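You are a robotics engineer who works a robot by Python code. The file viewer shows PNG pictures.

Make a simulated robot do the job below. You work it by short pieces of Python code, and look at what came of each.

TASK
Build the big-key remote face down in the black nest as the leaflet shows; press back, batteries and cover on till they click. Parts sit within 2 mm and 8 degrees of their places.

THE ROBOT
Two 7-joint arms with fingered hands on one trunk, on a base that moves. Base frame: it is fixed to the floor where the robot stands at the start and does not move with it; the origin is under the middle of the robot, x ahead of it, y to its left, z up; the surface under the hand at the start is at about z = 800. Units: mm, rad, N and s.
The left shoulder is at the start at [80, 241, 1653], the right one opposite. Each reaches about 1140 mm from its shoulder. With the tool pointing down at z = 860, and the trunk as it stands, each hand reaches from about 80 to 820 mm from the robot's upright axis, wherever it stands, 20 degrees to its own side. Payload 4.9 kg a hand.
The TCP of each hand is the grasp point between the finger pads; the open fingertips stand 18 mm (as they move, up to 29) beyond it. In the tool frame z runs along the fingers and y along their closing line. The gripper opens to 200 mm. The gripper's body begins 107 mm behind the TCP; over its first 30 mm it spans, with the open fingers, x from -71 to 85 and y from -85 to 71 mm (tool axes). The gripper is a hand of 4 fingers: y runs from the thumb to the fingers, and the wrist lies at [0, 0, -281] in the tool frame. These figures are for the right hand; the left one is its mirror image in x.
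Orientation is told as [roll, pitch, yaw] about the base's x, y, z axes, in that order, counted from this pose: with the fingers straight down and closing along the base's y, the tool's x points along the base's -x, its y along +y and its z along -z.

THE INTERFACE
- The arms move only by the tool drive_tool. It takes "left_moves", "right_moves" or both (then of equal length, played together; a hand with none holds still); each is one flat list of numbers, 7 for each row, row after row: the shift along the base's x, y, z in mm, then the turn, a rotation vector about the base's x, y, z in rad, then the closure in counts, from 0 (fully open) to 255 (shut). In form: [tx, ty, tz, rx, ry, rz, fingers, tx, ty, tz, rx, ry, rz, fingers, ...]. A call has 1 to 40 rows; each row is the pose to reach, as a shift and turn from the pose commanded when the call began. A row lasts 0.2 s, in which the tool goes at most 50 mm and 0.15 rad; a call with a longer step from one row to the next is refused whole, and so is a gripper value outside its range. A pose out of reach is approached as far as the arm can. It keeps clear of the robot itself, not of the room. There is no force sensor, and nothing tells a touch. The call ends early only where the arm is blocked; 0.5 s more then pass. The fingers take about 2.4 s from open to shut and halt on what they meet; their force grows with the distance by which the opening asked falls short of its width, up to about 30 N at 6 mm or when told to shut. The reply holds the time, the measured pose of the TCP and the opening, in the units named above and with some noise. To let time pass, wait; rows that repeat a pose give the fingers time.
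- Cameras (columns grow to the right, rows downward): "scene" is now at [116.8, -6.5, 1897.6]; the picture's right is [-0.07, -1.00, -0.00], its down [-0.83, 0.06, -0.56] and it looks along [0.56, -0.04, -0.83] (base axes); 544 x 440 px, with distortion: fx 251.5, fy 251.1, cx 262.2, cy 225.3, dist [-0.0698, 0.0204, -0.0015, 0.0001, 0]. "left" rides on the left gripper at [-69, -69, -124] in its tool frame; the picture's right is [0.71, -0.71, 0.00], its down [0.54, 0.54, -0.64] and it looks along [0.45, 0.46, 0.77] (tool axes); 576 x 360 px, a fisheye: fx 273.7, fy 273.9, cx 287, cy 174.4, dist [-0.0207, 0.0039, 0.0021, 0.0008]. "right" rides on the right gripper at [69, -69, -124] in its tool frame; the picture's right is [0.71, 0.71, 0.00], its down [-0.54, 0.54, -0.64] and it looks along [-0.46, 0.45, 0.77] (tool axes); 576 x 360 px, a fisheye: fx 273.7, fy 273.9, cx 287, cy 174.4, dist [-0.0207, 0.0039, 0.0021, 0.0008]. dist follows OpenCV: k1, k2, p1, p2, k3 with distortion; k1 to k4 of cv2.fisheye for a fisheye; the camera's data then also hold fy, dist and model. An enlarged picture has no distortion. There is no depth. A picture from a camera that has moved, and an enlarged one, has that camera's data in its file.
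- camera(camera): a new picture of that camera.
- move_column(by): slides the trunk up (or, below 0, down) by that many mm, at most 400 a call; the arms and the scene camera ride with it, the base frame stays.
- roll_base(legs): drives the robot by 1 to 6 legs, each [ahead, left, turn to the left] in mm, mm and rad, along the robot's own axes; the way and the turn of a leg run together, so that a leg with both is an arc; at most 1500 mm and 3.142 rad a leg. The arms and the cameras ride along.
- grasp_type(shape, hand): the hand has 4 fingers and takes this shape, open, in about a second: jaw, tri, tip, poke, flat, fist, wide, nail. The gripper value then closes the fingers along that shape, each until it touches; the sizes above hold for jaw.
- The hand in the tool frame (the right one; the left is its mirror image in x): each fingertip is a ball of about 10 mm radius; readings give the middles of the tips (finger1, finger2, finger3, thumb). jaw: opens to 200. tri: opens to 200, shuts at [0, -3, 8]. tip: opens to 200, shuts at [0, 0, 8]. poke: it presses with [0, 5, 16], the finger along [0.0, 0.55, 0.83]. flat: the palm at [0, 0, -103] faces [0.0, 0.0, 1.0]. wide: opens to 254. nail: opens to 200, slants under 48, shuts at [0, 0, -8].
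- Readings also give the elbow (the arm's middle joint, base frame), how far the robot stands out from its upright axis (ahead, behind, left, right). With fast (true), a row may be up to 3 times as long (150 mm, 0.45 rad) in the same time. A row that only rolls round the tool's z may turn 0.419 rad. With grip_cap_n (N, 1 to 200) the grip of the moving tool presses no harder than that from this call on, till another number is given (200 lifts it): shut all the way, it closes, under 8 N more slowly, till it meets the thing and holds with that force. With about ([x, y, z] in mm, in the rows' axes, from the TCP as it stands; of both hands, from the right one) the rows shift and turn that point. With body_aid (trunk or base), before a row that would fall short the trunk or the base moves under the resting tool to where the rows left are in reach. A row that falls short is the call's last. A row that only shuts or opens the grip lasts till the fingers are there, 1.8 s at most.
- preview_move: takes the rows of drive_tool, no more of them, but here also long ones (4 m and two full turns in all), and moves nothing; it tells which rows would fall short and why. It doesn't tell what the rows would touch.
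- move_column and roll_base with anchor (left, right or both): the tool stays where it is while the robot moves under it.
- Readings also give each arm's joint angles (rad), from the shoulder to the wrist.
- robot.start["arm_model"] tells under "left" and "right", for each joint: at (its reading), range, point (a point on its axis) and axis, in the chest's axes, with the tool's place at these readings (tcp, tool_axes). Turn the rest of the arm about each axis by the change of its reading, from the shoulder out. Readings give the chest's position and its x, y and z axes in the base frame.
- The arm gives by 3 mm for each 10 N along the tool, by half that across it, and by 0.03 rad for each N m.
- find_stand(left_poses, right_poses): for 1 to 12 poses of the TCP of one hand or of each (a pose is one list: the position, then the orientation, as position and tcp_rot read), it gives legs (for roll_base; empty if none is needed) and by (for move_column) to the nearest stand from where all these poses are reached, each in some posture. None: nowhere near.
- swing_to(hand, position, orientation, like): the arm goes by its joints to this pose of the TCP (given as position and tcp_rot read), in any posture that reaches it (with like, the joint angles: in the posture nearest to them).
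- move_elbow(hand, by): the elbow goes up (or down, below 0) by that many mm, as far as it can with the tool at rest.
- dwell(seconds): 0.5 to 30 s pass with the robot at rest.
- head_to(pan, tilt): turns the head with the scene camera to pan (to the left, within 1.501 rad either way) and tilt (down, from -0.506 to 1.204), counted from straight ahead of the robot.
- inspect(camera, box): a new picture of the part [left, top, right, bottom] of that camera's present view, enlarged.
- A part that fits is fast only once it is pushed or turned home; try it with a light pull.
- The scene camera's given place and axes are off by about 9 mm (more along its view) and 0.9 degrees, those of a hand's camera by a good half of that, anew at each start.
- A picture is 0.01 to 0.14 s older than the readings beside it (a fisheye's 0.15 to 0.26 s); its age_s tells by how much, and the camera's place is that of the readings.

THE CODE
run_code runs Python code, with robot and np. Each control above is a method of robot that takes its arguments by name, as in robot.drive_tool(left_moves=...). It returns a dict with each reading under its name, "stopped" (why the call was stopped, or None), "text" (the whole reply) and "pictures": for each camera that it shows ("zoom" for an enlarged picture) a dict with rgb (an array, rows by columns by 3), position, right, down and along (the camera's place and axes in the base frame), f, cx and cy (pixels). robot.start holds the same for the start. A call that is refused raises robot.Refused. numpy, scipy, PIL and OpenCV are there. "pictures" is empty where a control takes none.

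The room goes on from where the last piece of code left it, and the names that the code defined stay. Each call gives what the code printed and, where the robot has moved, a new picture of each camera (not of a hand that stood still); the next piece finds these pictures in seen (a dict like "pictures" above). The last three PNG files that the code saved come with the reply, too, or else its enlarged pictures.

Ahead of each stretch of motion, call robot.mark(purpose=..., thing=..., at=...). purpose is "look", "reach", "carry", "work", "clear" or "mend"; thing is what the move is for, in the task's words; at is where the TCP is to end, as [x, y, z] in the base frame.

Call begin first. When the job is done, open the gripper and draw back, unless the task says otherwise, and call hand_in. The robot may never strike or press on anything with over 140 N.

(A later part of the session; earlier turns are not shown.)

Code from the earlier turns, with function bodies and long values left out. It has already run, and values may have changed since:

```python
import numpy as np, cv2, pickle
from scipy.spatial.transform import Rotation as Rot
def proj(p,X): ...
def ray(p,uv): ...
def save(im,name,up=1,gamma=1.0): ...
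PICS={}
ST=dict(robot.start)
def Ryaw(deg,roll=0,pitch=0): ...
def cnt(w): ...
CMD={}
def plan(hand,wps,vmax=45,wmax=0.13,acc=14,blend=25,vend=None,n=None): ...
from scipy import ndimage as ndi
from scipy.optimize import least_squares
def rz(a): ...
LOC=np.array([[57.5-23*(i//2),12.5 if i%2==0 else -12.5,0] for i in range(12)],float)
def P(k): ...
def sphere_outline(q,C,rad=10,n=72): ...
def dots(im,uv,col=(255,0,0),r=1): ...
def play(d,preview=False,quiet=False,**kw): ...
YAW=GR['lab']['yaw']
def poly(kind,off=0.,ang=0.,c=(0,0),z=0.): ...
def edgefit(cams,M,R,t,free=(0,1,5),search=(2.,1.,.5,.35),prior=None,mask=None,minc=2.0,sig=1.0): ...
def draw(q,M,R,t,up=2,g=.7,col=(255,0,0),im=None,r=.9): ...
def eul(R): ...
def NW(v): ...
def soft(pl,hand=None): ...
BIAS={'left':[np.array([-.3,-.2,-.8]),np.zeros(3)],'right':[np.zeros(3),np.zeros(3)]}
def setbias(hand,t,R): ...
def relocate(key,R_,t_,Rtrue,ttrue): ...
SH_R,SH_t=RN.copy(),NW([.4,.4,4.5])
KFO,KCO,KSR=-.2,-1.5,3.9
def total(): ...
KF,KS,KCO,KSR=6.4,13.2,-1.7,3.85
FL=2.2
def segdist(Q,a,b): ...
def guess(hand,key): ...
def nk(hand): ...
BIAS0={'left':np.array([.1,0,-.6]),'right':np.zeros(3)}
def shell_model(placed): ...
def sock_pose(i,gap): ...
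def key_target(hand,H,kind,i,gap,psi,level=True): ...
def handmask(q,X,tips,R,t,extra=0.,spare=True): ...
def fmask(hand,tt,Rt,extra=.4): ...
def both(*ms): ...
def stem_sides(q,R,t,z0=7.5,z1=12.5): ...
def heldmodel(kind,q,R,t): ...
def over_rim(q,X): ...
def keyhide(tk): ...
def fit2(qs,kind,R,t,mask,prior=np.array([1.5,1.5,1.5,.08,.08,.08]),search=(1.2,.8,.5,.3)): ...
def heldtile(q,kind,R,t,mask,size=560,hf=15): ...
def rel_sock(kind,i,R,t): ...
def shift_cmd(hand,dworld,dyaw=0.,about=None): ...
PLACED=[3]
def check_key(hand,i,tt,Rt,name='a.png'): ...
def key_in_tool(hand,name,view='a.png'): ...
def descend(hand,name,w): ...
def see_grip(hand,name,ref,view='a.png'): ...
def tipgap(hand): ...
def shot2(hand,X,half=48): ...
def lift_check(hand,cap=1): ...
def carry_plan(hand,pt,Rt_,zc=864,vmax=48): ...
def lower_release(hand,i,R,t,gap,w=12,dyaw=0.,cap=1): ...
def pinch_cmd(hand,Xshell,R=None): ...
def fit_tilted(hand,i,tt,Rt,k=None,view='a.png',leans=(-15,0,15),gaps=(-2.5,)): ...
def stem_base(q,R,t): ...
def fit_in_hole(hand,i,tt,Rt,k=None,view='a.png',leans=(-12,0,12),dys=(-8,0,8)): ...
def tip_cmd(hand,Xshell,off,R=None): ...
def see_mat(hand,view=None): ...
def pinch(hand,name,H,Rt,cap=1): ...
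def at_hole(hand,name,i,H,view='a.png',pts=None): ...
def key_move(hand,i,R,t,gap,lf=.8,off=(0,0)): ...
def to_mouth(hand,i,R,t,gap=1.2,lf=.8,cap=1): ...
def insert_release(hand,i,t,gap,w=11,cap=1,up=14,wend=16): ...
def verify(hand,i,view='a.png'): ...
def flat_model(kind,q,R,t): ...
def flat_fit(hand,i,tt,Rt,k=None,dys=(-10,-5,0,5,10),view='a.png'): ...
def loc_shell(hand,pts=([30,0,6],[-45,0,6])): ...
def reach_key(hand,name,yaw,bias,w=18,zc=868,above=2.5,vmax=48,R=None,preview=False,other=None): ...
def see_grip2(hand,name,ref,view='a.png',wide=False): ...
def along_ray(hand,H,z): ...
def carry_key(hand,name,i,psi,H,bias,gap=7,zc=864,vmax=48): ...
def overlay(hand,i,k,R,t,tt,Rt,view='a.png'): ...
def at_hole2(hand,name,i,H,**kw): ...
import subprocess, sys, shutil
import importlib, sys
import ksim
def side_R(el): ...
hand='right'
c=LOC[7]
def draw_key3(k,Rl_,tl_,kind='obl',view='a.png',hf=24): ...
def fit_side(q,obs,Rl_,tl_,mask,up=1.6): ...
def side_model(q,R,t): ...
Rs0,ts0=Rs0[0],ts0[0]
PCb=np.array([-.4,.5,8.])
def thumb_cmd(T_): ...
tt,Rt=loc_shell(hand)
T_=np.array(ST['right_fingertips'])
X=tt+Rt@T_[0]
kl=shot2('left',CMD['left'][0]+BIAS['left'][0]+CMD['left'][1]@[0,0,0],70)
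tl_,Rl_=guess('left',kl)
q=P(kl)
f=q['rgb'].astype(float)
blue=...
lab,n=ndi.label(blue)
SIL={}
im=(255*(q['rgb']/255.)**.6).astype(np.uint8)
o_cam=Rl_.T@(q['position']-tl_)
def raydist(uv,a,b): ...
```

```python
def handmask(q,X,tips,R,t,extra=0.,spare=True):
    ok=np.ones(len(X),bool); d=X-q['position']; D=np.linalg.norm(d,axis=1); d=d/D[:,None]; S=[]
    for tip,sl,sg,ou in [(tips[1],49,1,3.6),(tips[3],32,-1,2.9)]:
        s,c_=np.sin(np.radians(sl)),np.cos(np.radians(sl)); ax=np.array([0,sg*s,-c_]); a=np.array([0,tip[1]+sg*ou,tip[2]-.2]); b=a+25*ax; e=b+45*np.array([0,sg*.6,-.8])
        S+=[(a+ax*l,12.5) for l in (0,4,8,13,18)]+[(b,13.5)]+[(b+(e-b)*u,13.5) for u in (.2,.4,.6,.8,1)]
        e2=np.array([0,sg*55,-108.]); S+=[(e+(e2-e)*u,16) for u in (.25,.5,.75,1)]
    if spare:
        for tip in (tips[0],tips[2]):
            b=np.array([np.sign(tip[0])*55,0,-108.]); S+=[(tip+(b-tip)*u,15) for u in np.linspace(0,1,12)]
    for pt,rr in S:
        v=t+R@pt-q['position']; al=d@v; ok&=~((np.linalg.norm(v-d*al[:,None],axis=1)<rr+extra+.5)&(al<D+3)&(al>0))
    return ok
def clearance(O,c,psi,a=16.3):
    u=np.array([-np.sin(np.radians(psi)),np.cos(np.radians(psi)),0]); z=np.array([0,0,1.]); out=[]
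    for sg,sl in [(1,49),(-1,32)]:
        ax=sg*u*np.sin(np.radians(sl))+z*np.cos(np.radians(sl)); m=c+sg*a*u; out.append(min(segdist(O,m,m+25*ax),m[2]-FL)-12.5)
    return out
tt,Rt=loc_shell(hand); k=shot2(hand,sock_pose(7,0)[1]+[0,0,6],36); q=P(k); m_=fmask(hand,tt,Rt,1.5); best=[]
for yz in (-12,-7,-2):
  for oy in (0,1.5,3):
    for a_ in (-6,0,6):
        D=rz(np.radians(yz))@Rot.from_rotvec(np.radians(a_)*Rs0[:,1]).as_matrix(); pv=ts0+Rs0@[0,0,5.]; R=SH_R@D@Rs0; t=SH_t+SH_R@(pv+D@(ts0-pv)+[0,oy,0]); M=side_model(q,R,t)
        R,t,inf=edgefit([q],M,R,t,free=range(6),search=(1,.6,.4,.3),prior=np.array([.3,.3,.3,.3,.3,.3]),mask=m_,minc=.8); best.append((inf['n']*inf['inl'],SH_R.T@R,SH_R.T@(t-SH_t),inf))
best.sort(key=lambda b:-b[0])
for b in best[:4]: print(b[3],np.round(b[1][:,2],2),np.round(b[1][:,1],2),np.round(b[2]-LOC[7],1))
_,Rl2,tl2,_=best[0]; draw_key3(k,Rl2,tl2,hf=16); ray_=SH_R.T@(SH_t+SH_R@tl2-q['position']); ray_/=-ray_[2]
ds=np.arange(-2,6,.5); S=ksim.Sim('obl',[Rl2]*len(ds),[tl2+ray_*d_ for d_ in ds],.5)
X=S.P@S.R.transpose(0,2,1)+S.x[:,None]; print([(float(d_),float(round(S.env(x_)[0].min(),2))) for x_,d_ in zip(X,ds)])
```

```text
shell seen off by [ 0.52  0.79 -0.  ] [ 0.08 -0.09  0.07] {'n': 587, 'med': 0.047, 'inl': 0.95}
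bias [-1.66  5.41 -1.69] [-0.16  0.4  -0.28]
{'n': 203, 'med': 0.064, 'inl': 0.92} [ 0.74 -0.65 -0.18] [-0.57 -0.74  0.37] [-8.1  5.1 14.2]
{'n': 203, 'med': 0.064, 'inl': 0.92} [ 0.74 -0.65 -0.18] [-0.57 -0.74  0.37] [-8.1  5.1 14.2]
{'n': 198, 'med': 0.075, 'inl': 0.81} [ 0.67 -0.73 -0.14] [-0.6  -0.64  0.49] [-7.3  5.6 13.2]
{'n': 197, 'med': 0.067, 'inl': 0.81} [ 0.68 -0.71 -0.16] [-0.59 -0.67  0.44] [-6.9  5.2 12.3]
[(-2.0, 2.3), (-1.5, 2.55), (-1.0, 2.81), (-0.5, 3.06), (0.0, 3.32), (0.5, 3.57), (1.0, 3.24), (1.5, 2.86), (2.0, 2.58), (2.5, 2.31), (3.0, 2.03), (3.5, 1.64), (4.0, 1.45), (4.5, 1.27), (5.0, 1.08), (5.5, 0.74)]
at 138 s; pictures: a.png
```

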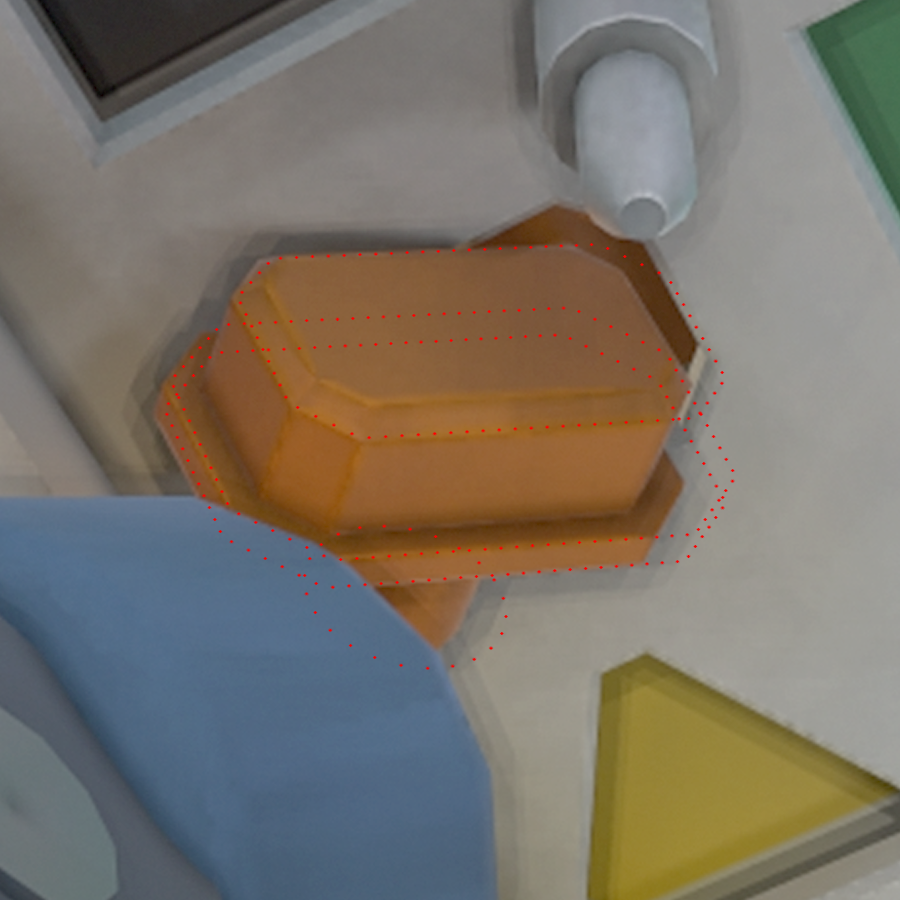

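```python
R_,t_=SH_R@Rl2,SH_t+SH_R@tl2; uv0=proj(q,t_+R_@[0,0,6])[0]; hf=16*q['f']/((t_-q['position'])@q['along']); s_=900/(2*hf)
obs=[((4.85,6.49,.9),(358,441)),((4.85,-6.49,.9),(668,420)),((2.84,8.5,.9),(293,407)),((3.95,6.1,0),(370,405)),((3.95,-6.1,0),(660,389)),((4.85,6.49,5),(330,533)),((4.85,-6.49,5),(632,513)),((2.84,8.5,5),(263,495)),((6.35,-7.11,6.3),(643,563)),((3.46,-10,5),(682,485)),((-2.84,8.5,.9),(232,300))]
def res(x):
    R=Rot.from_rotvec(x[3:]).as_matrix()@R_; t=t_+x[:3]
    return np.concatenate([(proj(q,t+R@np.array(X))[0]-uv0)*s_+449.5-np.array(uv) for X,uv in obs])
r=least_squares(res,np.zeros(6)); print(np.round(r.fun,0)); Rl3=SH_R.T@Rot.from_rotvec(r.x[3:]).as_matrix()@R_; tl3=SH_R.T@(t_+r.x[:3]-SH_t); print(Rl3,tl3-LOC[7]); draw_key3(k,Rl3,tl3,hf=16)
ray_=SH_R.T@(SH_t+SH_R@tl3-q['position']); ray_/=-ray_[2]
ds=np.arange(-3,6,.5); S=ksim.Sim('obl',[Rl3]*len(ds),[tl3+ray_*d_ for d_ in ds],.5)
X=S.P@S.R.transpose(0,2,1)+S.x[:,None]; dm=np.array([S.env(x_)[0].min() for x_ in X]); print(list(zip(ds.tolist(),np.round(dm,2).tolist())))
for j in range(1200): S.step()
for R1,t1,d_,m1 in zip(*S.pose(),ds,dm):
    if -.3<m1<.7: print(d_,np.round(t1-LOC[7],1),np.round(R1[:,2],2),np.round(R1[:,1],2),np.round(tl3+ray_*d_-LOC[7],1))
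```

```text
[ 7.  0. -1.  6. -0. -1.  2. -1. -4.  2. -0. -4. -4. -2. -4. -0.  4.  0.  6. -3. -3.  3.]
[[ 0.43 -0.6   0.68]
 [ 0.24 -0.65 -0.72]
 [ 0.87  0.47 -0.14]] [-6.56  3.64 10.72]
[(-3.0, 3.24), (-2.5, 2.96), (-2.0, 2.77), (-1.5, 2.49), (-1.0, 2.3), (-0.5, 2.02), (0.0, 1.82), (0.5, 1.55), (1.0, 1.3), (1.5, 1.09), (2.0, 0.81), (2.5, 0.62), (3.0, 0.34), (3.5, 0.15), (4.0, -0.29), (4.5, -0.52), (5.0, -0.9), (5.5, -0.93)]
2.5 [-4.8  3.1  7.2] [ 0.67 -0.71 -0.21] [-0.52 -0.65  0.55] [-5.4  3.1  8.2]
3.0 [-4.8  3.1  7. ] [ 0.68 -0.71 -0.17] [-0.55 -0.65  0.52] [-5.2  3.   7.7]
3.5 [-4.8  2.9  6.9] [ 0.68 -0.71 -0.16] [-0.57 -0.65  0.5 ] [-4.9  2.9  7.2]
4.0 [-5.3  2.   7.2] [ 0.74 -0.64 -0.19] [-0.52 -0.73  0.45] [-4.7  2.7  6.7]
at 138 s; pictures: a.png
```

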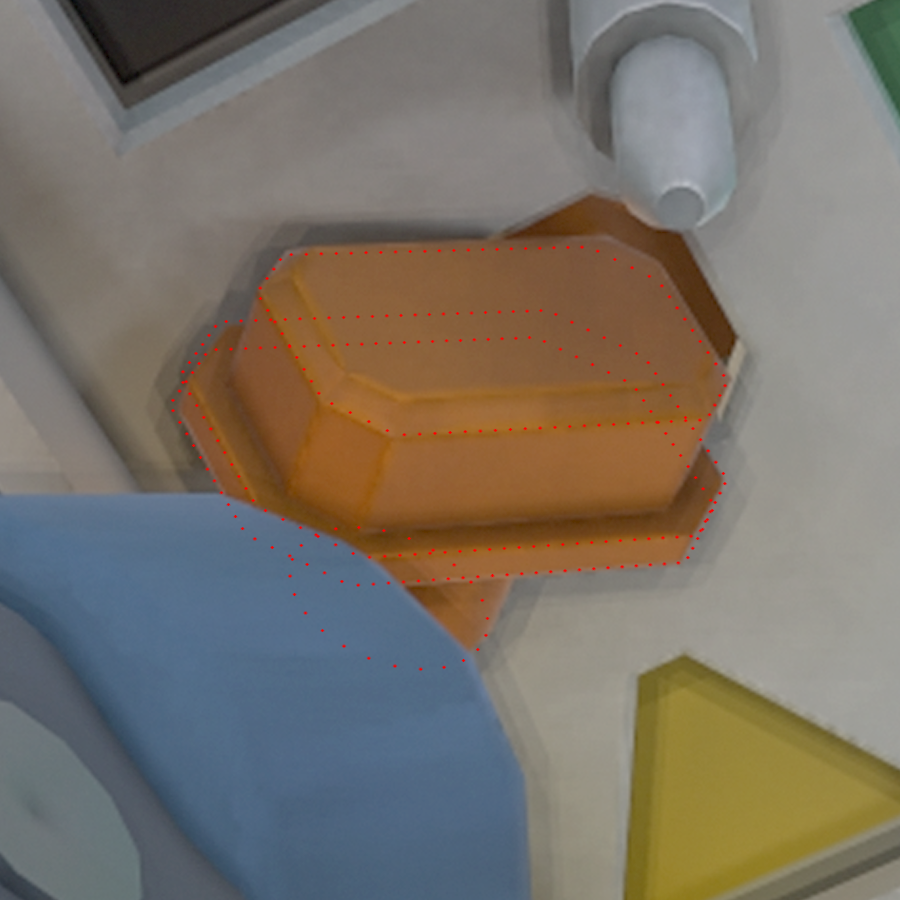

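```python
S=ksim.Sim('obl',[Rl3],[tl3+ray_*3.5],.5)
for j in range(1200): S.step()
Rs0,ts0=S.pose(); Rs0,ts0=Rs0[0],ts0[0]; pickle.dump((Rs0,ts0),open('k0.pkl','wb'))
s_=open('ks2.py').read()
s_=s_.replace("ten=np.full(B,9.8)","ten=np.full(B,12.5)").replace(",(0,o1*1+[0,0,-9.8],nr,.6,5.),(1,o2*3.5+[0,0,-9.3],nr,.6,5.)]","]").replace("q[:,4]>9.8","q[:,4]>12.5").replace("-19))>12.3)","-19))>14.8)").replace(">10+nailm)",">12.4+nailm)").replace("p[:,2]>14.6","p[:,2]>15")
open('ks2.py','w').write(s_)
src='''
import ks2
from ksim import *
mode=sys.argv[1]; rng=np.random.default_rng(int(sys.argv[2])); R0,t0=pickle.load(open('k0.pkl','rb')); c=np.r_[LOC[7],0]
def path(p):
    TH=p[:9].reshape(3,3); AZ=np.radians([p[9],(p[9]+p[10])/2,p[10]]); A=19.7 if mode=='wide' else max(p[11],14.5)
    Q=np.array([np.r_[t[:2]+A*np.array([np.cos(z),np.sin(z)]),t[2],z,A,0] for t,z in zip(TH,AZ)])
    return np.vstack([Q[0]+[0,0,3.5,0,0,0],Q,Q[-1]+[0,0,5,0,1.5,0]])+np.r_[c,0,0,0]
def evaluate(PP,n,dz=0):
    W=np.repeat(np.array([path(p) for p in PP]),n,0); B=len(W); W=W+rng.normal(size=(B,1,6))*[.55,.55,.6,.01,.3,.3]; W[:,:,2]+=dz
    R,t,f,_,b=ks2.run(W,R0,t0,rng.uniform(.25,.7,B),np.zeros(B,bool),speed=.17,mup=rng.uniform(.7,1.2,B),settle=450)
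    up=R[:,2,2]; s=np.where(up>.93,1,np.where(up>.6,.2+.5*(up-.6),np.where(up<-.5,-1,.2*up)))-.1*np.maximum(0,f-4)
    return s.reshape(-1,n).mean(1),up.reshape(-1,n),t.reshape(-1,n,3)-c,R.reshape(-1,n,3,3)
if __name__=='__main__':
    m=np.array([-1,-12,24.6,-14.5,-6.5,22,-26,2,19.5,16,14,16.5]); sd=np.array([2.5,2.5,1,2.5,2,1.2,2.5,2,1.2,10,10,1.3]); C=np.diag(sd**2)
    for it in range(int(sys.argv[3])):
        PP=[]
        while len(PP)<70:
            p=rng.multivariate_normal(m,C)
            if ks2.free(path(p)): PP.append(p)
        PP=np.array(PP); s,up,t,R=evaluate(PP,3); j=np.argsort(-s)[:18]; E=PP[j]; C=.5*C+.45*((E-m).T@(E-m))/len(E); m=E.mean(0)
        print(it,round(s.mean(),2),round(s[j].mean(),2),'upright',round((up>.93).mean(),2),'down',round((up<-.5).mean(),2),np.round(m,1).tolist(),flush=True); pickle.dump((m,C),open('cem_%s.pkl'%mode,'wb'))
'''
open('ks7.py','w').write(src)
procs=[subprocess.Popen([sys.executable,'ks7.py',m_,'1','7'],stdout=open('log_%s.txt'%m_,'w'),stderr=subprocess.STDOUT) for m_ in ('wide','free')]
for p_ in procs: p_.wait()
for m_ in ('wide','free'): print(open('log_%s.txt'%m_).read())
```

```text
0 0.48 0.97 upright 0.38 down 0.0 [-1.6, -11.0, 25.1, -15.6, -7.0, 21.6, -26.5, 1.9, 20.3, 17.2, 12.2, 16.2]
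1 0.59 0.94 upright 0.5 down 0.0 [-2.6, -10.8, 25.1, -15.6, -7.5, 21.6, -26.7, 2.0, 20.5, 16.6, 10.5, 16.5]
2 0.64 0.99 upright 0.58 down 0.0 [-2.1, -11.2, 25.2, -14.7, -7.3, 21.7, -25.8, 2.2, 20.3, 14.8, 12.7, 16.4]
3 0.75 1.0 upright 0.68 down 0.0 [-2.7, -11.2, 25.4, -15.2, -7.3, 21.9, -26.5, 1.9, 20.5, 15.8, 11.3, 16.5]
4 0.74 1.0 upright 0.66 down 0.0 [-3.3, -10.9, 25.3, -15.7, -7.0, 22.3, -26.8, 1.9, 20.2, 17.8, 12.3, 16.5]
5 0.7 1.0 upright 0.63 down 0.0 [-3.3, -10.5, 25.4, -15.7, -7.0, 22.2, -26.7, 2.0, 20.4, 18.2, 12.9, 16.4]
6 0.81 1.0 upright 0.74 down 0.0 [-3.3, -10.3, 25.4, -15.8, -7.3, 22.3, -26.5, 1.9, 20.1, 19.8, 13.3, 16.2]

0 0.52 0.91 upright 0.43 down 0.0 [-2.6, -11.4, 24.7, -15.5, -7.1, 21.5, -26.1, 2.9, 19.9, 16.5, 11.3, 16.4]
1 0.56 0.91 upright 0.48 down 0.0 [-3.9, -10.8, 24.6, -16.5, -7.6, 21.7, -26.4, 3.1, 20.0, 17.5, 9.6, 16.5]
2 0.67 0.99 upright 0.59 down 0.0 [-3.9, -10.7, 24.5, -17.5, -7.5, 21.4, -25.8, 3.3, 20.4, 19.0, 7.8, 16.3]
3 0.74 1.0 upright 0.69 down 0.0 [-4.6, -11.0, 24.0, -18.2, -7.8, 21.7, -25.6, 3.0, 20.7, 22.2, 5.7, 16.0]
4 0.76 1.0 upright 0.7 down 0.0 [-4.1, -11.2, 24.3, -18.2, -7.9, 21.7, -25.7, 2.8, 20.8, 21.7, 5.7, 15.9]
5 0.84 1.0 upright 0.81 down 0.0 [-3.8, -11.5, 24.2, -17.1, -8.3, 21.8, -26.1, 2.7, 20.8, 20.2, 4.5, 15.6]
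6 0.84 1.0 upright 0.8 down 0.0 [-3.6, -11.3, 24.1, -17.3, -8.6, 22.1, -26.3, 2.9, 20.7, 19.5, 4.9, 15.4]

at 138 s; pictures: none, as the robot has not moved
```

```python
src='''
from ks7 import *
m,C=pickle.load(open('cem_%s.pkl'%mode,'rb')); print(np.round(path(m)-np.r_[c,0,0,0],2))
dz=np.repeat([-1.2,0,1.2],50); s,up,t,R=evaluate(m[None],150,dz)
for d in (-1.2,0,1.2):
    j=dz==d; u=up[0][j]; print(d,(u>.93).mean(),np.round(np.sort(u)[:10],2),np.round(np.median(t[0][j][u>.93],0),1),np.round(np.median(np.degrees(np.arctan2(R[0][j][:,1,1],R[0][j][:,0,1]))%180)))
'''
open('ks8.py','w').write(src)
procs=[subprocess.Popen([sys.executable,'ks8.py',m_,'5'],stdout=open('ev_%s.txt'%m_,'w'),stderr=subprocess.STDOUT) for m_ in ('wide','free')]
for p_ in procs: p_.wait()
for m_ in ('wide','free'): print(open('ev_%s.txt'%m_).read())
```

```text
[[15.21 -3.66 28.92  0.35 19.7   0.  ]
 [15.21 -3.66 25.42  0.35 19.7   0.  ]
 [ 3.06 -1.73 22.34  0.29 19.7   0.  ]
 [-7.34  6.48 20.06  0.23 19.7   0.  ]
 [-7.34  6.48 25.06  0.23 21.2   0.  ]]
Traceback (most recent call last):
  File "/workdir/runs/start0/ks8.py", line 4, in <module>
    dz=np.repeat([-1.2,0,1.2],50); s,up,t,R=evaluate(m[None],150,dz)
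                                            ~~~~~~~~^^^^^^^^^^^^^^^^
  File "/workdir/runs/start0/ks7.py", line 10, in evaluate
    W=np.repeat(np.array([path(p) for p in PP]),n,0); B=len(W); W=W+rng.normal(size=(B,1,6))*[.55,.55,.6,.01,.3,.3]; W[:,:,2]+=dz
                                                                                                                     ^^^^^^^^^^^^
ValueError: operands could not be broadcast together with shapes (150,5) (150,) (150,5) 

[[ 10.92  -6.11  27.57   0.34  15.44   0.  ]
 [ 10.92  -6.11  24.07   0.34  15.44   0.  ]
 [ -2.24  -5.3   22.05   0.21  15.44   0.  ]
 [-10.93   4.25  20.66   0.08  15.44   0.  ]
 [-10.93   4.25  25.66   0.08  16.94   0.  ]]
Traceback (most recent call last):
  File "/workdir/runs/start0/ks8.py", line 4, in <module>
    dz=np.repeat([-1.2,0,1.2],50); s,up,t,R=evaluate(m[None],150,dz)
                                            ~~~~~~~~^^^^^^^^^^^^^^^^
  File "/workdir/runs/start0/ks7.py", line 10, in evaluate
    W=np.repeat(np.array([path(p) for p in PP]),n,0); B=len(W); W=W+rng.normal(size=(B,1,6))*[.55,.55,.6,.01,.3,.3]; W[:,:,2]+=dz
                                                                                                                     ^^^^^^^^^^^^
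ValueError: operands could not be broadcast together with shapes (150,5) (150,) (150,5)
at 138 s; pictures: none, as the robot has not moved
```

```python
open('ks8.py','w').write(src.replace('150,dz)','150,dz[:,None])'))
procs=[subprocess.Popen([sys.executable,'ks8.py',m_,'5'],stdout=open('ev_%s.txt'%m_,'w'),stderr=subprocess.STDOUT) for m_ in ('wide','free')]
for p_ in procs: p_.wait()
for m_ in ('wide','free'): print(open('ev_%s.txt'%m_).read()[-400:])
```

```text
19.7   0.  ]
 [ 3.06 -1.73 22.34  0.29 19.7   0.  ]
 [-7.34  6.48 20.06  0.23 19.7   0.  ]
 [-7.34  6.48 25.06  0.23 21.2   0.  ]]
-1.2 0.86 [0.34 0.35 0.4  0.66 0.72 0.78 0.88 0.93 0.97 0.97] [-7.   4.1  2.2] 23.0
0 0.82 [-0.16 -0.16  0.24  0.35  0.36  0.46  0.58  0.93  0.93  0.97] [-7.   4.5  2.4] 24.0
1.2 0.52 [-0.16 -0.16 -0.16 -0.16 -0.16 -0.16 -0.16 -0.16 -0.16 -0.16] [-6.3  4.9  2.7] 24.0

 0.  ]
 [ -2.24  -5.3   22.05   0.21  15.44   0.  ]
 [-10.93   4.25  20.66   0.08  15.44   0.  ]
 [-10.93   4.25  25.66   0.08  16.94   0.  ]]
-1.2 0.9 [0.33 0.39 0.72 0.93 0.93 0.94 0.94 0.94 0.96 0.96] [-7.8  2.1  2.3] 33.0
0 0.88 [0.75 0.76 0.78 0.92 0.93 0.93 0.93 0.93 0.94 0.94] [-8.9  2.4  2.3] 31.0
1.2 0.66 [-0.07 -0.06 -0.05 -0.03  0.26  0.33  0.37  0.44  0.46  0.54] [-9.4  3.4  2.3] 23.0
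at 138 s; pictures: none, as the robot has not moved
```

```python
p0,Rc,g=CMD[hand]; BIAS[hand][0]=np.array([-1.6,5.4,-1.3]); w=cnt(15)
def pc(X,az): R_=Ryaw(az-90+np.degrees(YAW)); return tip_cmd(hand,c+np.array(X),PCb,R_),R_,w
robot.mark(purpose='mend',thing='orange key',at=[float(x) for x in pc([-7.3,6.5,19.5],13)[0]])
A1=pc([15.2,-3.7,30],20); A2=pc([15.2,-3.7,24.8],20); A3=pc([3.06,-1.7,21.8],16.6); A4=pc([-7.3,6.5,19.5],13)
pl=[(p0+[0,0,4],Rc,g),(p0+[1,1,5],Rc,w),A1,A1]; c0=CMD[hand]; CMD[hand]=list(A1)
pl+=soft(plan(hand,[A2,A3,A4],vmax=3.2,acc=2.5,blend=1.5)); CMD[hand]=c0; print(len(pl))
play({hand:pl},grip_cap_n=200)
tt,Rt=loc_shell(hand); print('pinch',SH_R.T@(tt+Rt@PCb-SH_t)-c)
k=shot2(hand,sock_pose(7,0)[1]+[-6,4,6],44); save(PICS[k]['rgb'],'a.png',up=1.6,gamma=.6)
```

```text
17
right t 141.7 pos [866.5 180.8 841.6] err [-0.36  2.07 -0.94] rpy [ -0.34   0.11 -80.21] rerr [0.05 0.36 0.02] w 15.9 q [-0.176, 0.319, -0.819, 1.417, 0.237, -1.635, 0.817] chestz 1552.1
  tips [[146.6, -0.1, -13.2], [0.8, 17.1, 7.7], [-146.3, -0.1, -13.4], [0.6, -16.5, 8.2]]
shell seen off by [-0.19  1.35  0.19] [ 0.03 -0.02  0.11] {'n': 472, 'med': 0.034, 'inl': 0.96}
bias [-1.68  5.6  -1.1 ] [ 0.08  0.34 -0.09]
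pinch [-7.44  6.7  19.7 ]
at 142 s; pictures: scene, right, a.png
```

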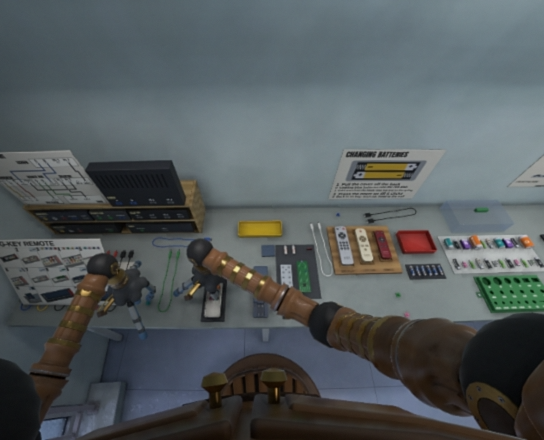

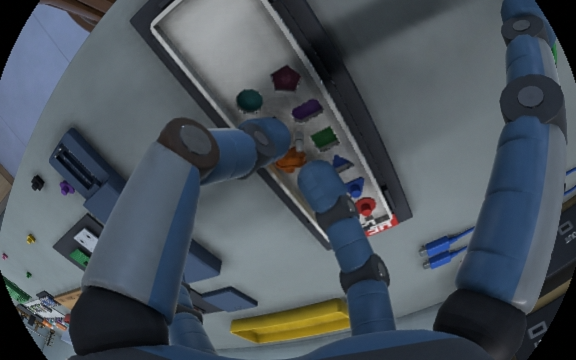

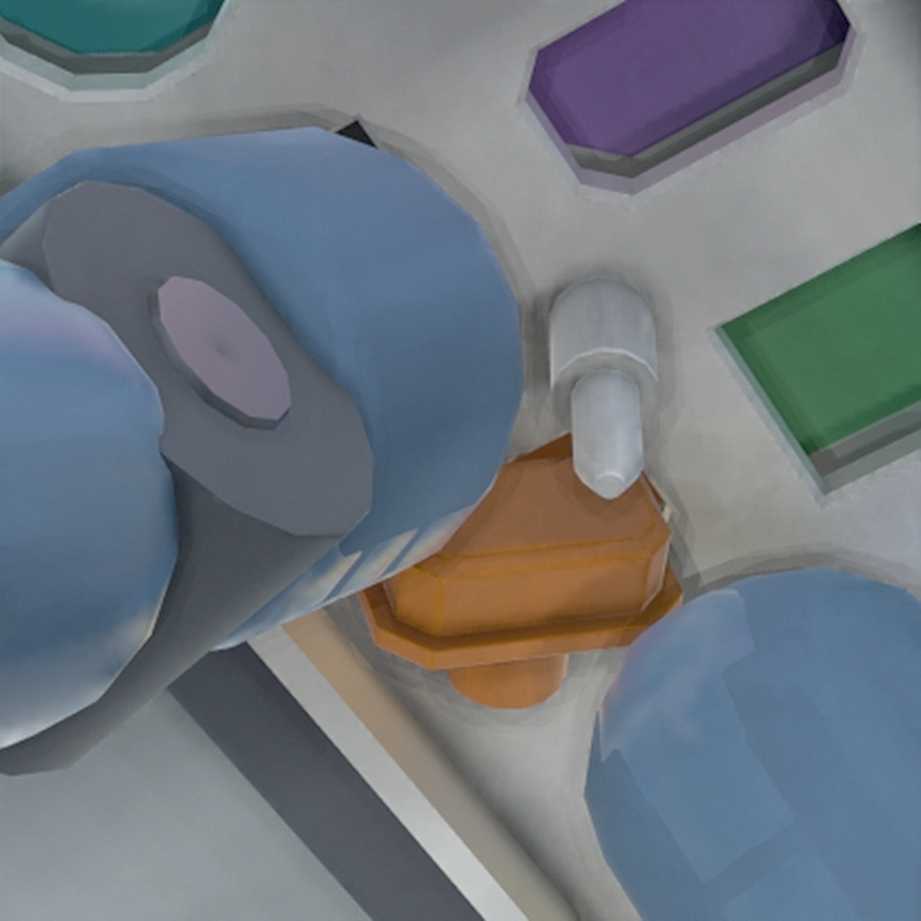

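```python
q=P(k)
def pnp(q,obs,Rl_,tl_,up=1.6):
    R_,t_=SH_R@Rl_,SH_t+SH_R@tl_
    def res(x):
        R=Rot.from_rotvec(x[3:]).as_matrix()@R_; t=t_+x[:3]
        return np.r_[np.concatenate([(proj(q,t+R@np.array(X))[0]+.5)*up-.5-np.array(uv) for X,uv in obs]),.5*x[:3]]
    r=least_squares(res,np.zeros(6)); print(np.round(r.fun[:-3],0)); return SH_R.T@Rot.from_rotvec(r.x[3:]).as_matrix()@R_,SH_R.T@(t_+r.x[:3]-SH_t)
def settle(q,Rl_,tl_,kind='obl'):
    ray_=SH_R.T@(SH_t+SH_R@tl_-q['position']); ray_/=-ray_[2]; ds=np.arange(-5,9,.1); S=ksim.Sim(kind,[Rl_]*len(ds),[tl_+ray_*d_ for d_ in ds],.5)
    X=S.P@S.R.transpose(0,2,1)+S.x[:,None]; dm=np.array([S.env(x_)[0].min() for x_ in X]); j=np.argmax(dm<.03); t1=tl_+ray_*ds[j]
    S=ksim.Sim(kind,[Rl_],[t1],.5)
    for j in range(1200): S.step()
    R2,t2=S.pose(); print('seen',np.round(t1-LOC[7],1),np.round(Rl_[:,2],2),np.round(Rl_[:,1],2),'settled',np.round(t2[0]-LOC[7],1),np.round(R2[0][:,2],2),np.round(R2[0][:,1],2)); return R2[0],t2[0]
obs=[((4.85,6.49,.9),(440,575)),((4.85,6.49,5),(442,635)),((4.85,-6.49,5),(645,615)),((4.85,-6.49,.9),(647,556)),((6.35,7.11,6.3),(437,669)),((3.46,10,6.3),(378,645)),((2.84,8.5,5),(395,615)),((3.46,-10,5),(680,585)),((2.84,-8.5,.9),(668,535))]
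Rl3,tl3=pnp(q,obs,Rs0,ts0); draw_key3(k,Rl3,tl3,hf=16); Rs1,ts1=settle(q,Rl3,tl3)
```

```text
[ 4.  3. -3. -1. -5. -5.  1. -1. -2. -2. -2. -1.  3.  3.  5.  6. -1. -2.]
seen [-4.9  2.9  6.7] [ 0.8  -0.6   0.03] [-0.58 -0.76  0.31] settled [-4.7  2.9  6. ] [ 0.83 -0.56  0.01] [-0.53 -0.77  0.37]
at 142 s; pictures: a.png
```

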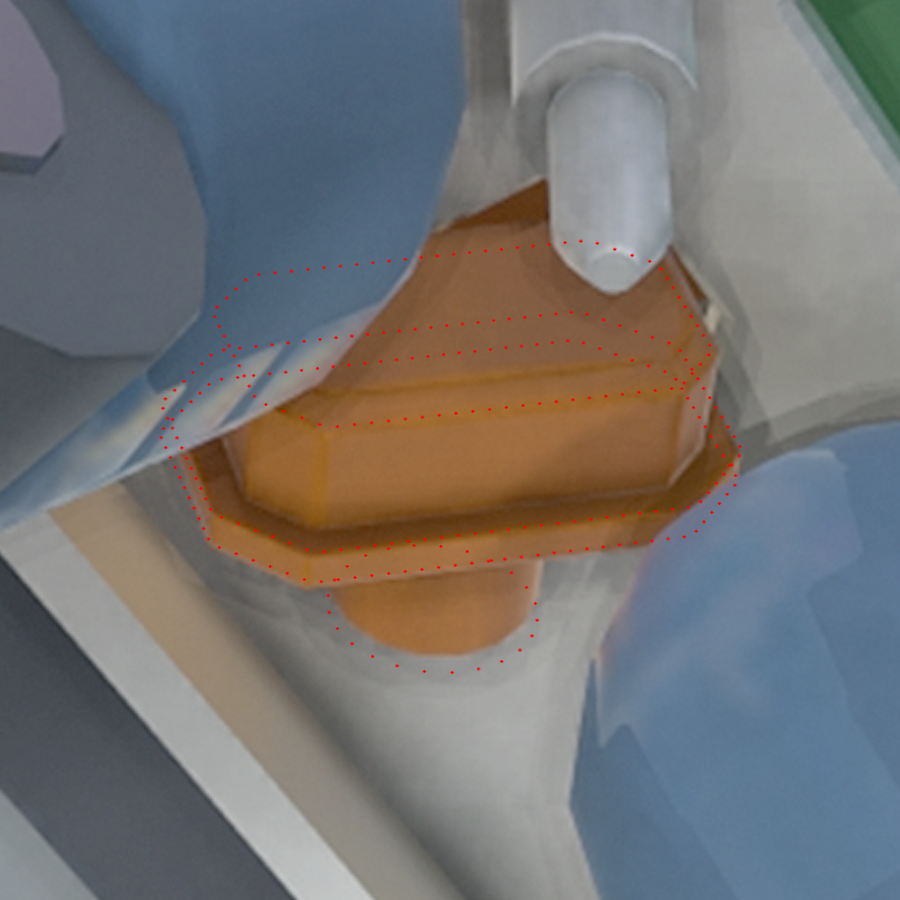

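```python
m_=fmask(hand,tt,Rt,1.0); best=[]
for a_ in (-12,-8,-4,0,4,8,12):
    D=Rot.from_rotvec(np.radians(a_)*Rl3[:,1]).as_matrix(); pv=tl3+Rl3@[5.5,0,4]; R=SH_R@D@Rl3; t=SH_t+SH_R@(pv+D@(tl3-pv)); M=side_model(q,R,t)
    R,t,inf=edgefit([q],M,R,t,free=range(6),search=(.4,.3),prior=np.array([.2,.2,.2,.3,.3,.3]),mask=m_,minc=.8); best.append((inf['n']*inf['inl'],SH_R.T@R,SH_R.T@(t-SH_t))); print(a_,inf,np.round(best[-1][1][:,2],2),np.round(best[-1][1][:,1],2),np.round(best[-1][2]-LOC[7],1))
_,Rl2,tl2=max(best,key=lambda b:b[0]); draw_key3(k,Rl2,tl2,hf=16); Rs0,ts0=settle(q,Rl2,tl2); pickle.dump((Rs0,ts0),open('k0.pkl','wb'))
for nm,V in (('cap0',poly('obl',KCO,z=.8)),('flange',poly('obl',KFO,z=5.6))): print(nm,np.round(ts0+V@Rs0.T-LOC[7],1).tolist())
open('ks8.py','w').write(src.replace('150,dz)','150,dz[:,None])').replace('-1.2,0,1.2','-3,-2,-1'))
procs=[subprocess.Popen([sys.executable,'ks8.py',m_,'5'],stdout=open('ev_%s.txt'%m_,'w'),stderr=subprocess.STDOUT) for m_ in ('wide','free')]
for p_ in procs: p_.wait()
for m_ in ('wide','free'): print(open('ev_%s.txt'%m_).read()[-330:])
```

```text
-12 {'n': 166, 'med': 0.073, 'inl': 0.75} [ 0.77 -0.62 -0.11] [-0.57 -0.76  0.31] [-5.9  3.9  8.3]
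-8 {'n': 195, 'med': 0.062, 'inl': 0.87} [ 0.78 -0.62 -0.08] [-0.56 -0.76  0.32] [-5.7  3.7  8. ]
-4 {'n': 195, 'med': 0.066, 'inl': 0.86} [ 0.79 -0.61 -0.08] [-0.56 -0.77  0.31] [-5.3  3.4  7.4]
0 {'n': 182, 'med': 0.069, 'inl': 0.84} [ 0.8  -0.59 -0.06] [-0.56 -0.78  0.28] [-5.   3.2  7. ]
4 {'n': 186, 'med': 0.068, 'inl': 0.81} [ 0.79 -0.6   0.08] [-0.59 -0.73  0.34] [-7.5  4.7 11. ]
8 {'n': 184, 'med': 0.045, 'inl': 0.83} [ 0.8  -0.59  0.08] [-0.58 -0.75  0.33] [-8.4  5.3 12.4]
12 {'n': 182, 'med': 0.041, 'inl': 0.82} [ 0.78 -0.61  0.14] [-0.61 -0.69  0.39] [-7.3  4.2 10.6]
seen [-4.9  3.3  6.8] [ 0.78 -0.62 -0.08] [-0.56 -0.76  0.32] settled [-4.9  3.6  6.4] [ 0.78 -0.63 -0.05] [-0.57 -0.73  0.38]
cap0 [[-6.6, -0.4, 13.3], [-8.3, -2.4, 12.2], [-9.9, -3.9, 6.9], [-9.3, -3.0, 4.3], [-1.9, 6.5, -0.6], [-0.2, 8.5, 0.5], [1.3, 10.1, 5.7], [0.7, 9.1, 8.3]]
flange [[-2.8, -3.5, 14.6], [-5.3, -6.3, 13.1], [-7.1, -8.2, 6.7], [-6.3, -6.8, 2.9], [1.8, 3.6, -2.5], [4.2, 6.5, -0.9], [6.1, 8.3, 5.5], [5.2, 7.0, 9.3]]
0.  ]
 [-7.34  6.48 20.06  0.23 19.7   0.  ]
 [-7.34  6.48 25.06  0.23 21.2   0.  ]]
-3 0.28 [0.43 0.43 0.5  0.5  0.5  0.5  0.53 0.53 0.54 0.54] [-6.5  3.3  2.2] 42.0
-2 0.74 [0.54 0.66 0.83 0.83 0.84 0.85 0.85 0.9  0.9  0.91] [-6.4  4.3  2.2] 20.0
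-1 1.0 [0.97 0.98 0.98 0.99 0.99 0.99 0.99 0.99 0.99 0.99] [-6.3  4.7  2.2] 25.0

3   4.25  20.66   0.08  15.44   0.  ]
 [-10.93   4.25  25.66   0.08  16.94   0.  ]]
-3 0.44 [0.21 0.23 0.25 0.25 0.36 0.6  0.62 0.63 0.7  0.75] [-6.1  2.8  1.9] 52.0
-2 0.82 [0.21 0.27 0.42 0.63 0.72 0.86 0.92 0.93 0.93 0.94] [-6.1  1.9  2.2] 35.0
-1 0.96 [0.89 0.93 0.93 0.93 0.93 0.93 0.93 0.94 0.94 0.94] [-6.5  2.5  2.4] 37.0
at 142 s; pictures: a.png
```

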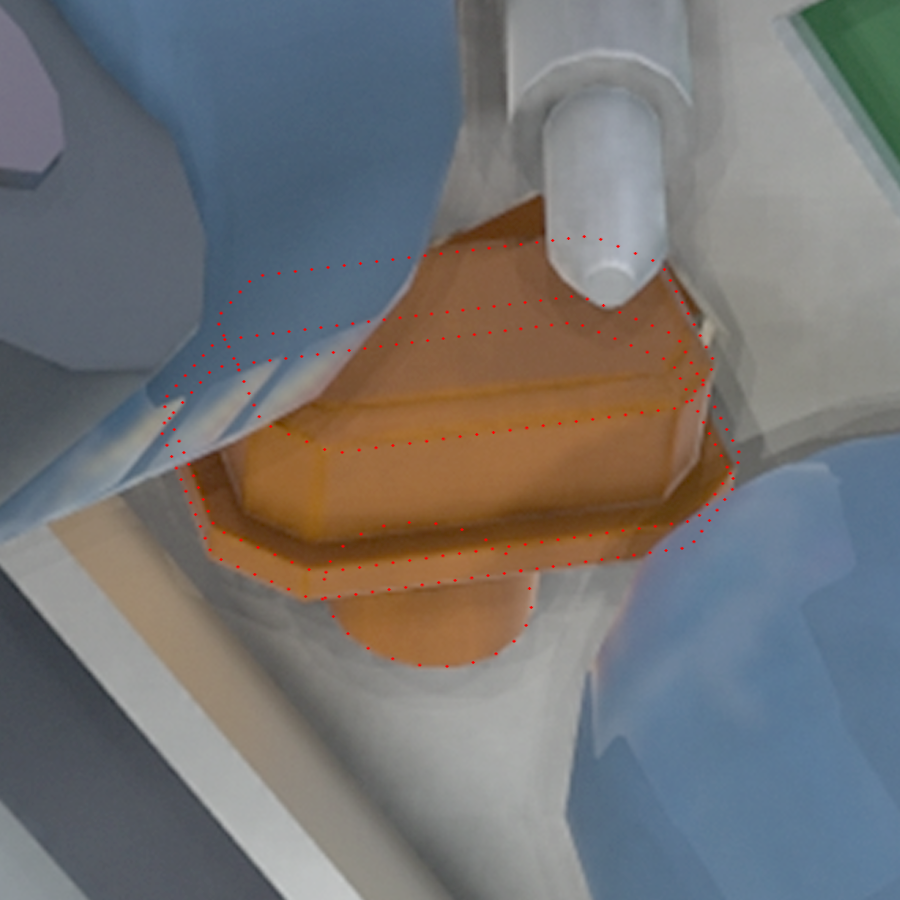

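```python
p0,Rc,g=CMD[hand]; BIAS[hand][0]=np.array([-1.6,5.5,-1.1]); w=g
robot.mark(purpose='mend',thing='orange key',at=[float(x) for x in pc([15.2,-3.2,23.9],20)[0]])
A1=pc([15.2,-3.2,31],20); A2=pc([15.2,-3.2,23.9],20)
play({hand:soft(plan(hand,[(p0+[0,0,12],None,g),A1,A2],vmax=11,acc=6,vend=4,blend=4))},grip_cap_n=200)
tt,Rt=loc_shell(hand); print('pinch',SH_R.T@(tt+Rt@PCb-SH_t)-c)
k=shot2(hand,sock_pose(7,0)[1]+[-2,0,6],40); draw_key3(k,Rs0,ts0,hf=18)
```

```text
right t 143.6 pos [889.7 168.3 847.8] err [0.96 0.7  1.06] rpy [ -0.11  -0.17 -72.99] rerr [-0.2   0.06  0.24] w 15.9 q [-0.145, 0.342, -0.827, 1.407, 0.248, -1.641, 0.667] chestz 1552.2
  tips [[146.6, -0.1, -13.2], [0.8, 17.1, 7.7], [-146.3, -0.1, -13.4], [0.3, -17.9, 8.2]]
shell seen off by [ 1.95 -1.56 -1.4 ] [0.17 0.16 0.04] {'n': 383, 'med': 0.052, 'inl': 0.79}
bias [-3.46  7.92  1.08] [-0.34 -0.16  0.16]
pinch [13.23 -0.94 26.08]
at 144 s; pictures: scene, right, a.png
```

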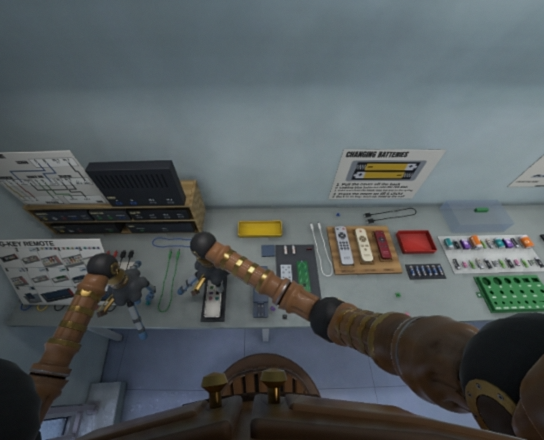

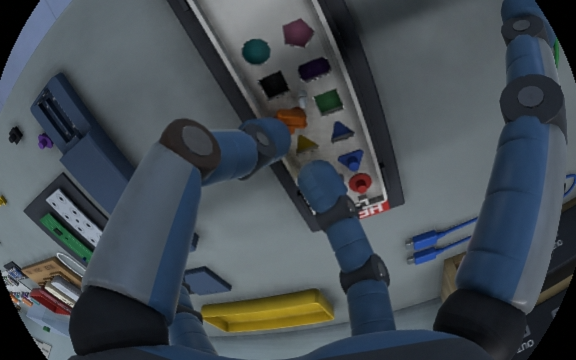

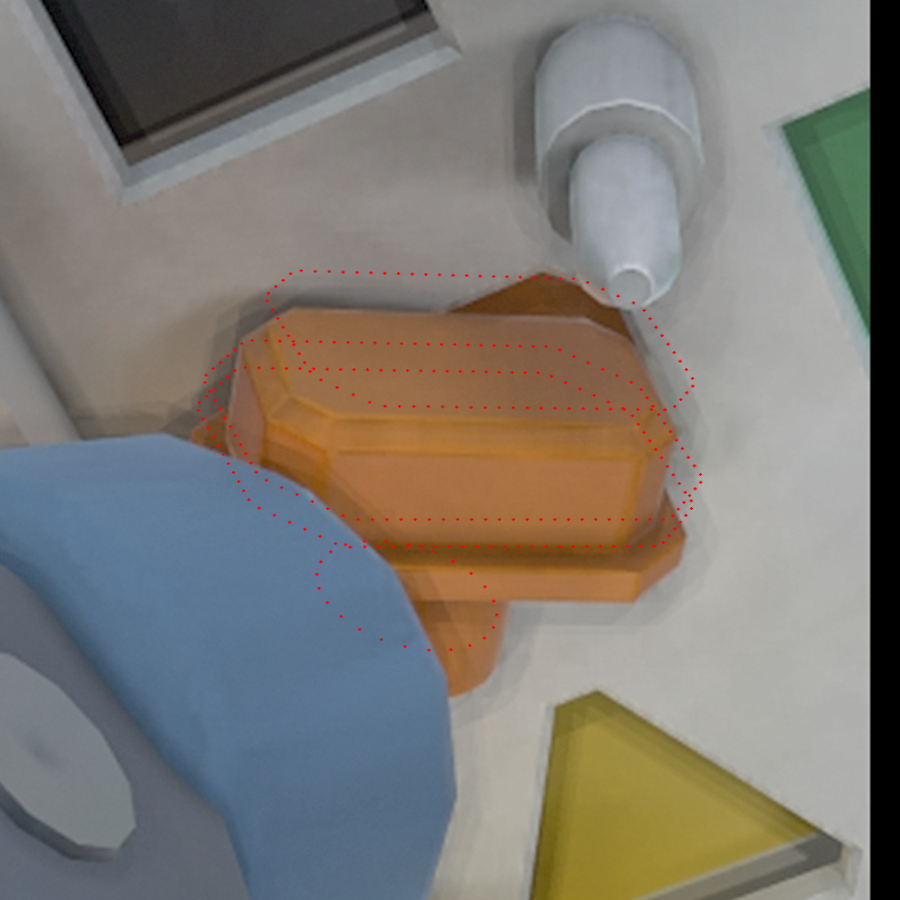

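```python
def loc_shell(hand,pts=([30,0,6],[-45,0,6]),extra=None,view=None):
    ks=[shot2(hand,NW(p_),85) for p_ in pts]; b0=BIAS0[hand].copy(); BIAS0[hand]=BIAS[hand][0]*[1.8,1.8,1.2]; tt,Rt=guess(hand,ks[0]); BIAS0[hand]=b0
    fm_=fmask(hand,tt,Rt) if extra is None else both(fmask(hand,tt,Rt),extra); Ms=shell_model(PLACED); qs=[P(k_) for k_ in ks]; res=[]
    for d in ([0,0,0],[2.5,0,0],[-2.5,0,0],[0,2.5,0],[0,-2.5,0],[0,0,2.5],[0,0,-2.5]):
        R1,t1,inf=edgefit(qs,Ms,SH_R,SH_t+d,free=(0,1,2),search=(2,1),mask=fm_,minc=3)
        R1,t1,inf=edgefit(qs,Ms,R1,t1,free=range(6),search=(1,.7,.35),prior=np.array([2,2,2,.003,.003,.006]),mask=fm_,minc=3); res.append((inf['n']*inf['inl'],R1,t1,inf))
        if len(res)==1 and inf['inl']>.92 and inf['n']>420: break
    _,R1,t1,inf=max(res,key=lambda r_:r_[0]); print('shell seen off by',t1-SH_t,eul(R1@SH_R.T),inf)
    if view: save(np.hstack([draw(q_,Ms,R1,t1,up=1.3,r=.7) for q_ in qs]),view)
    tt,Rt=relocate(ks[0],R1,t1,SH_R,SH_t); setbias(hand,tt,Rt); return tt,Rt
BIAS[hand][0]=np.array([-1.6,5.5,-1.1])
tt,Rt=loc_shell(hand,view='b.png'); print('pinch',SH_R.T@(tt+Rt@PCb-SH_t)-c)
k=shot2(hand,sock_pose(7,0)[1]+[-2,0,6],40); draw_key3(k,Rs0,ts0,hf=18)
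```

```text
shell seen off by [ 0.49  1.74 -0.65] [ 0.1  -0.04  0.18] {'n': 593, 'med': 0.046, 'inl': 0.95}
bias [-1.64  4.06 -0.07] [-0.31  0.07  0.01]
pinch [15.23 -4.68 24.93]
at 144 s; pictures: b.png, a.png
```

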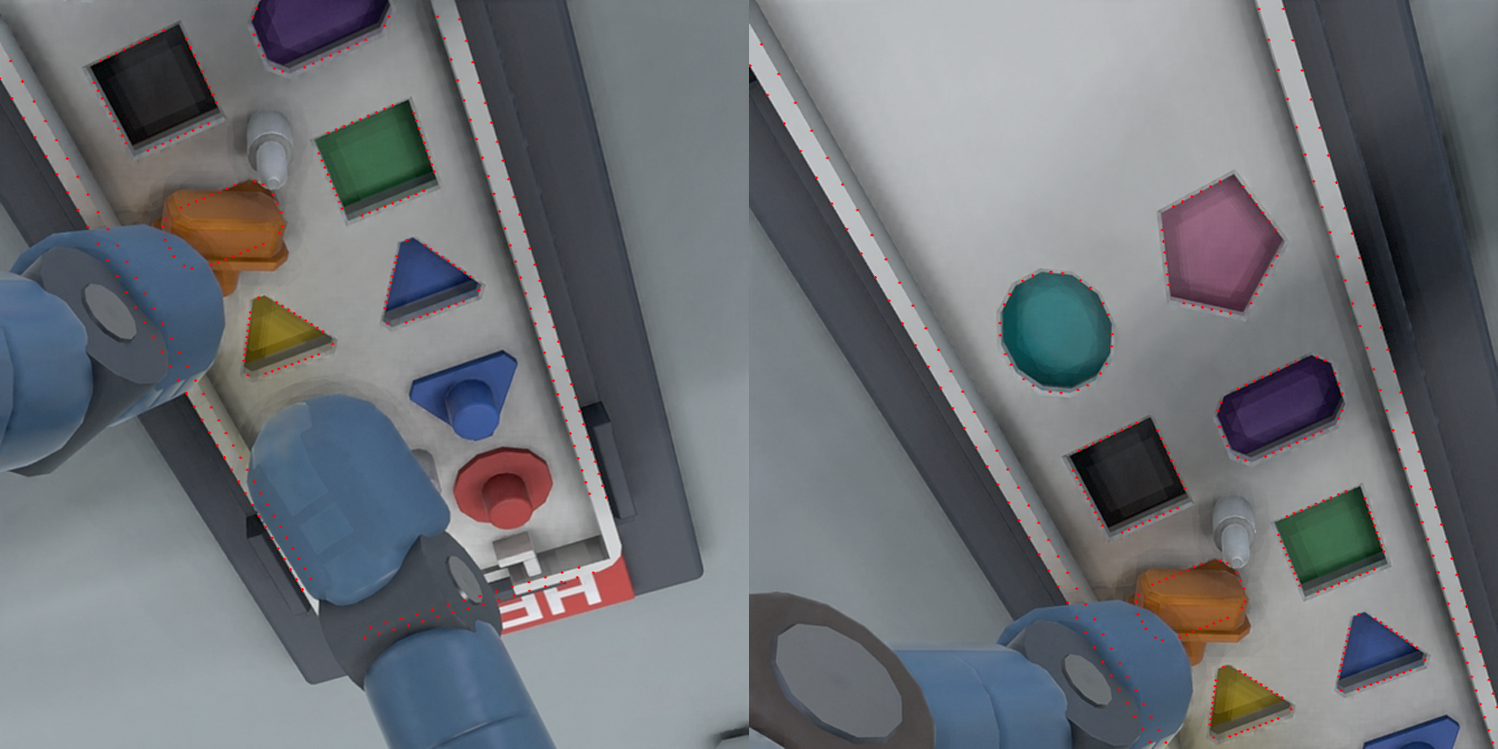

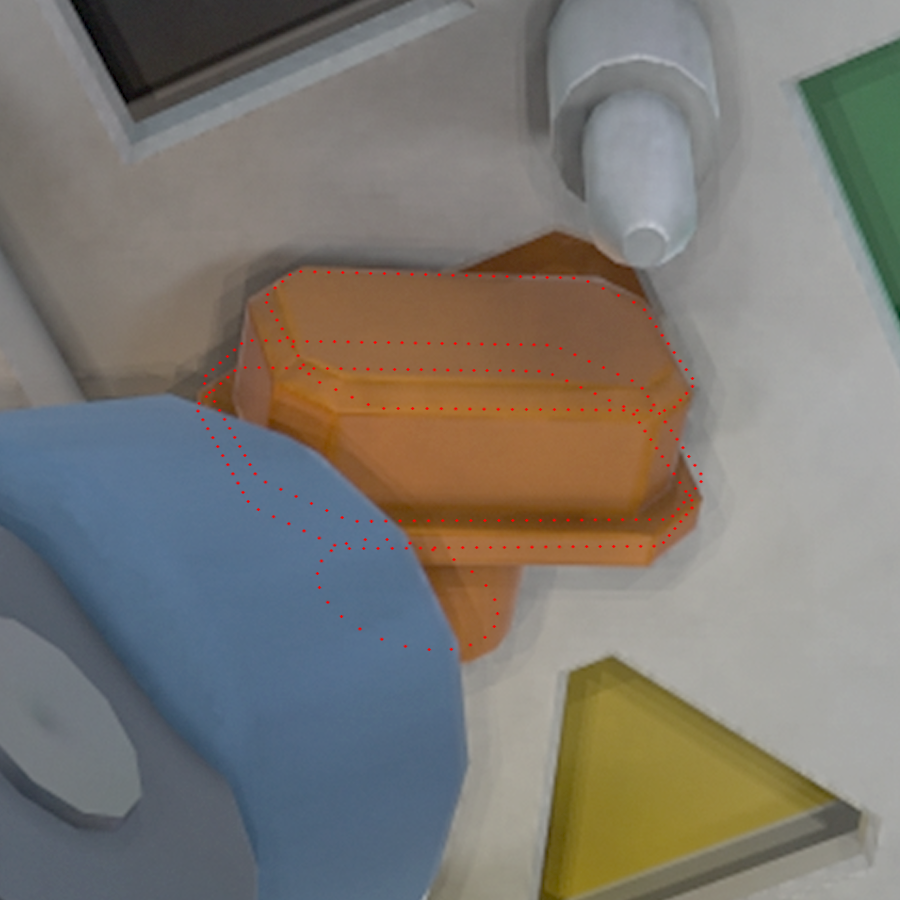

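```python
A2=pc([14.6,-2.8,23.5],20); A3=pc([10.5,-2.3,22.7],19)
play({hand:[A2,A2,((A2[0]+A3[0])/2,A3[1],w),A3,A3]},grip_cap_n=200)
tt,Rt=loc_shell(hand); print('pinch',SH_R.T@(tt+Rt@PCb-SH_t)-c)
k=shot2(hand,sock_pose(7,0)[1]+[-2,0,6],40); draw_key3(k,Rs0,ts0,hf=18)
```

```text
right t 145.2 pos [883.3 171.7 843.6] err [-0.85  1.49 -0.91] rpy [ -0.06  -0.4  -74.08] rerr [-0.4  -0.05  0.15] w 15.0 q [-0.154, 0.337, -0.826, 1.405, 0.243, -1.637, 0.691] chestz 1552.1
  tips [[146.6, -0.1, -13.2], [0.8, 17.1, 7.7], [-146.3, -0.1, -13.4], [0.1, -16.6, 7.6]]
shell seen off by [-1.24  0.72  0.04] [-0.14 -0.1   0.16] {'n': 576, 'med': 0.041, 'inl': 0.96}
bias [-0.67  3.78 -0.79] [-0.23  0.05 -0.04]
pinch [11.48 -2.56 21.98]
at 145 s; pictures: scene, right, a.png
```

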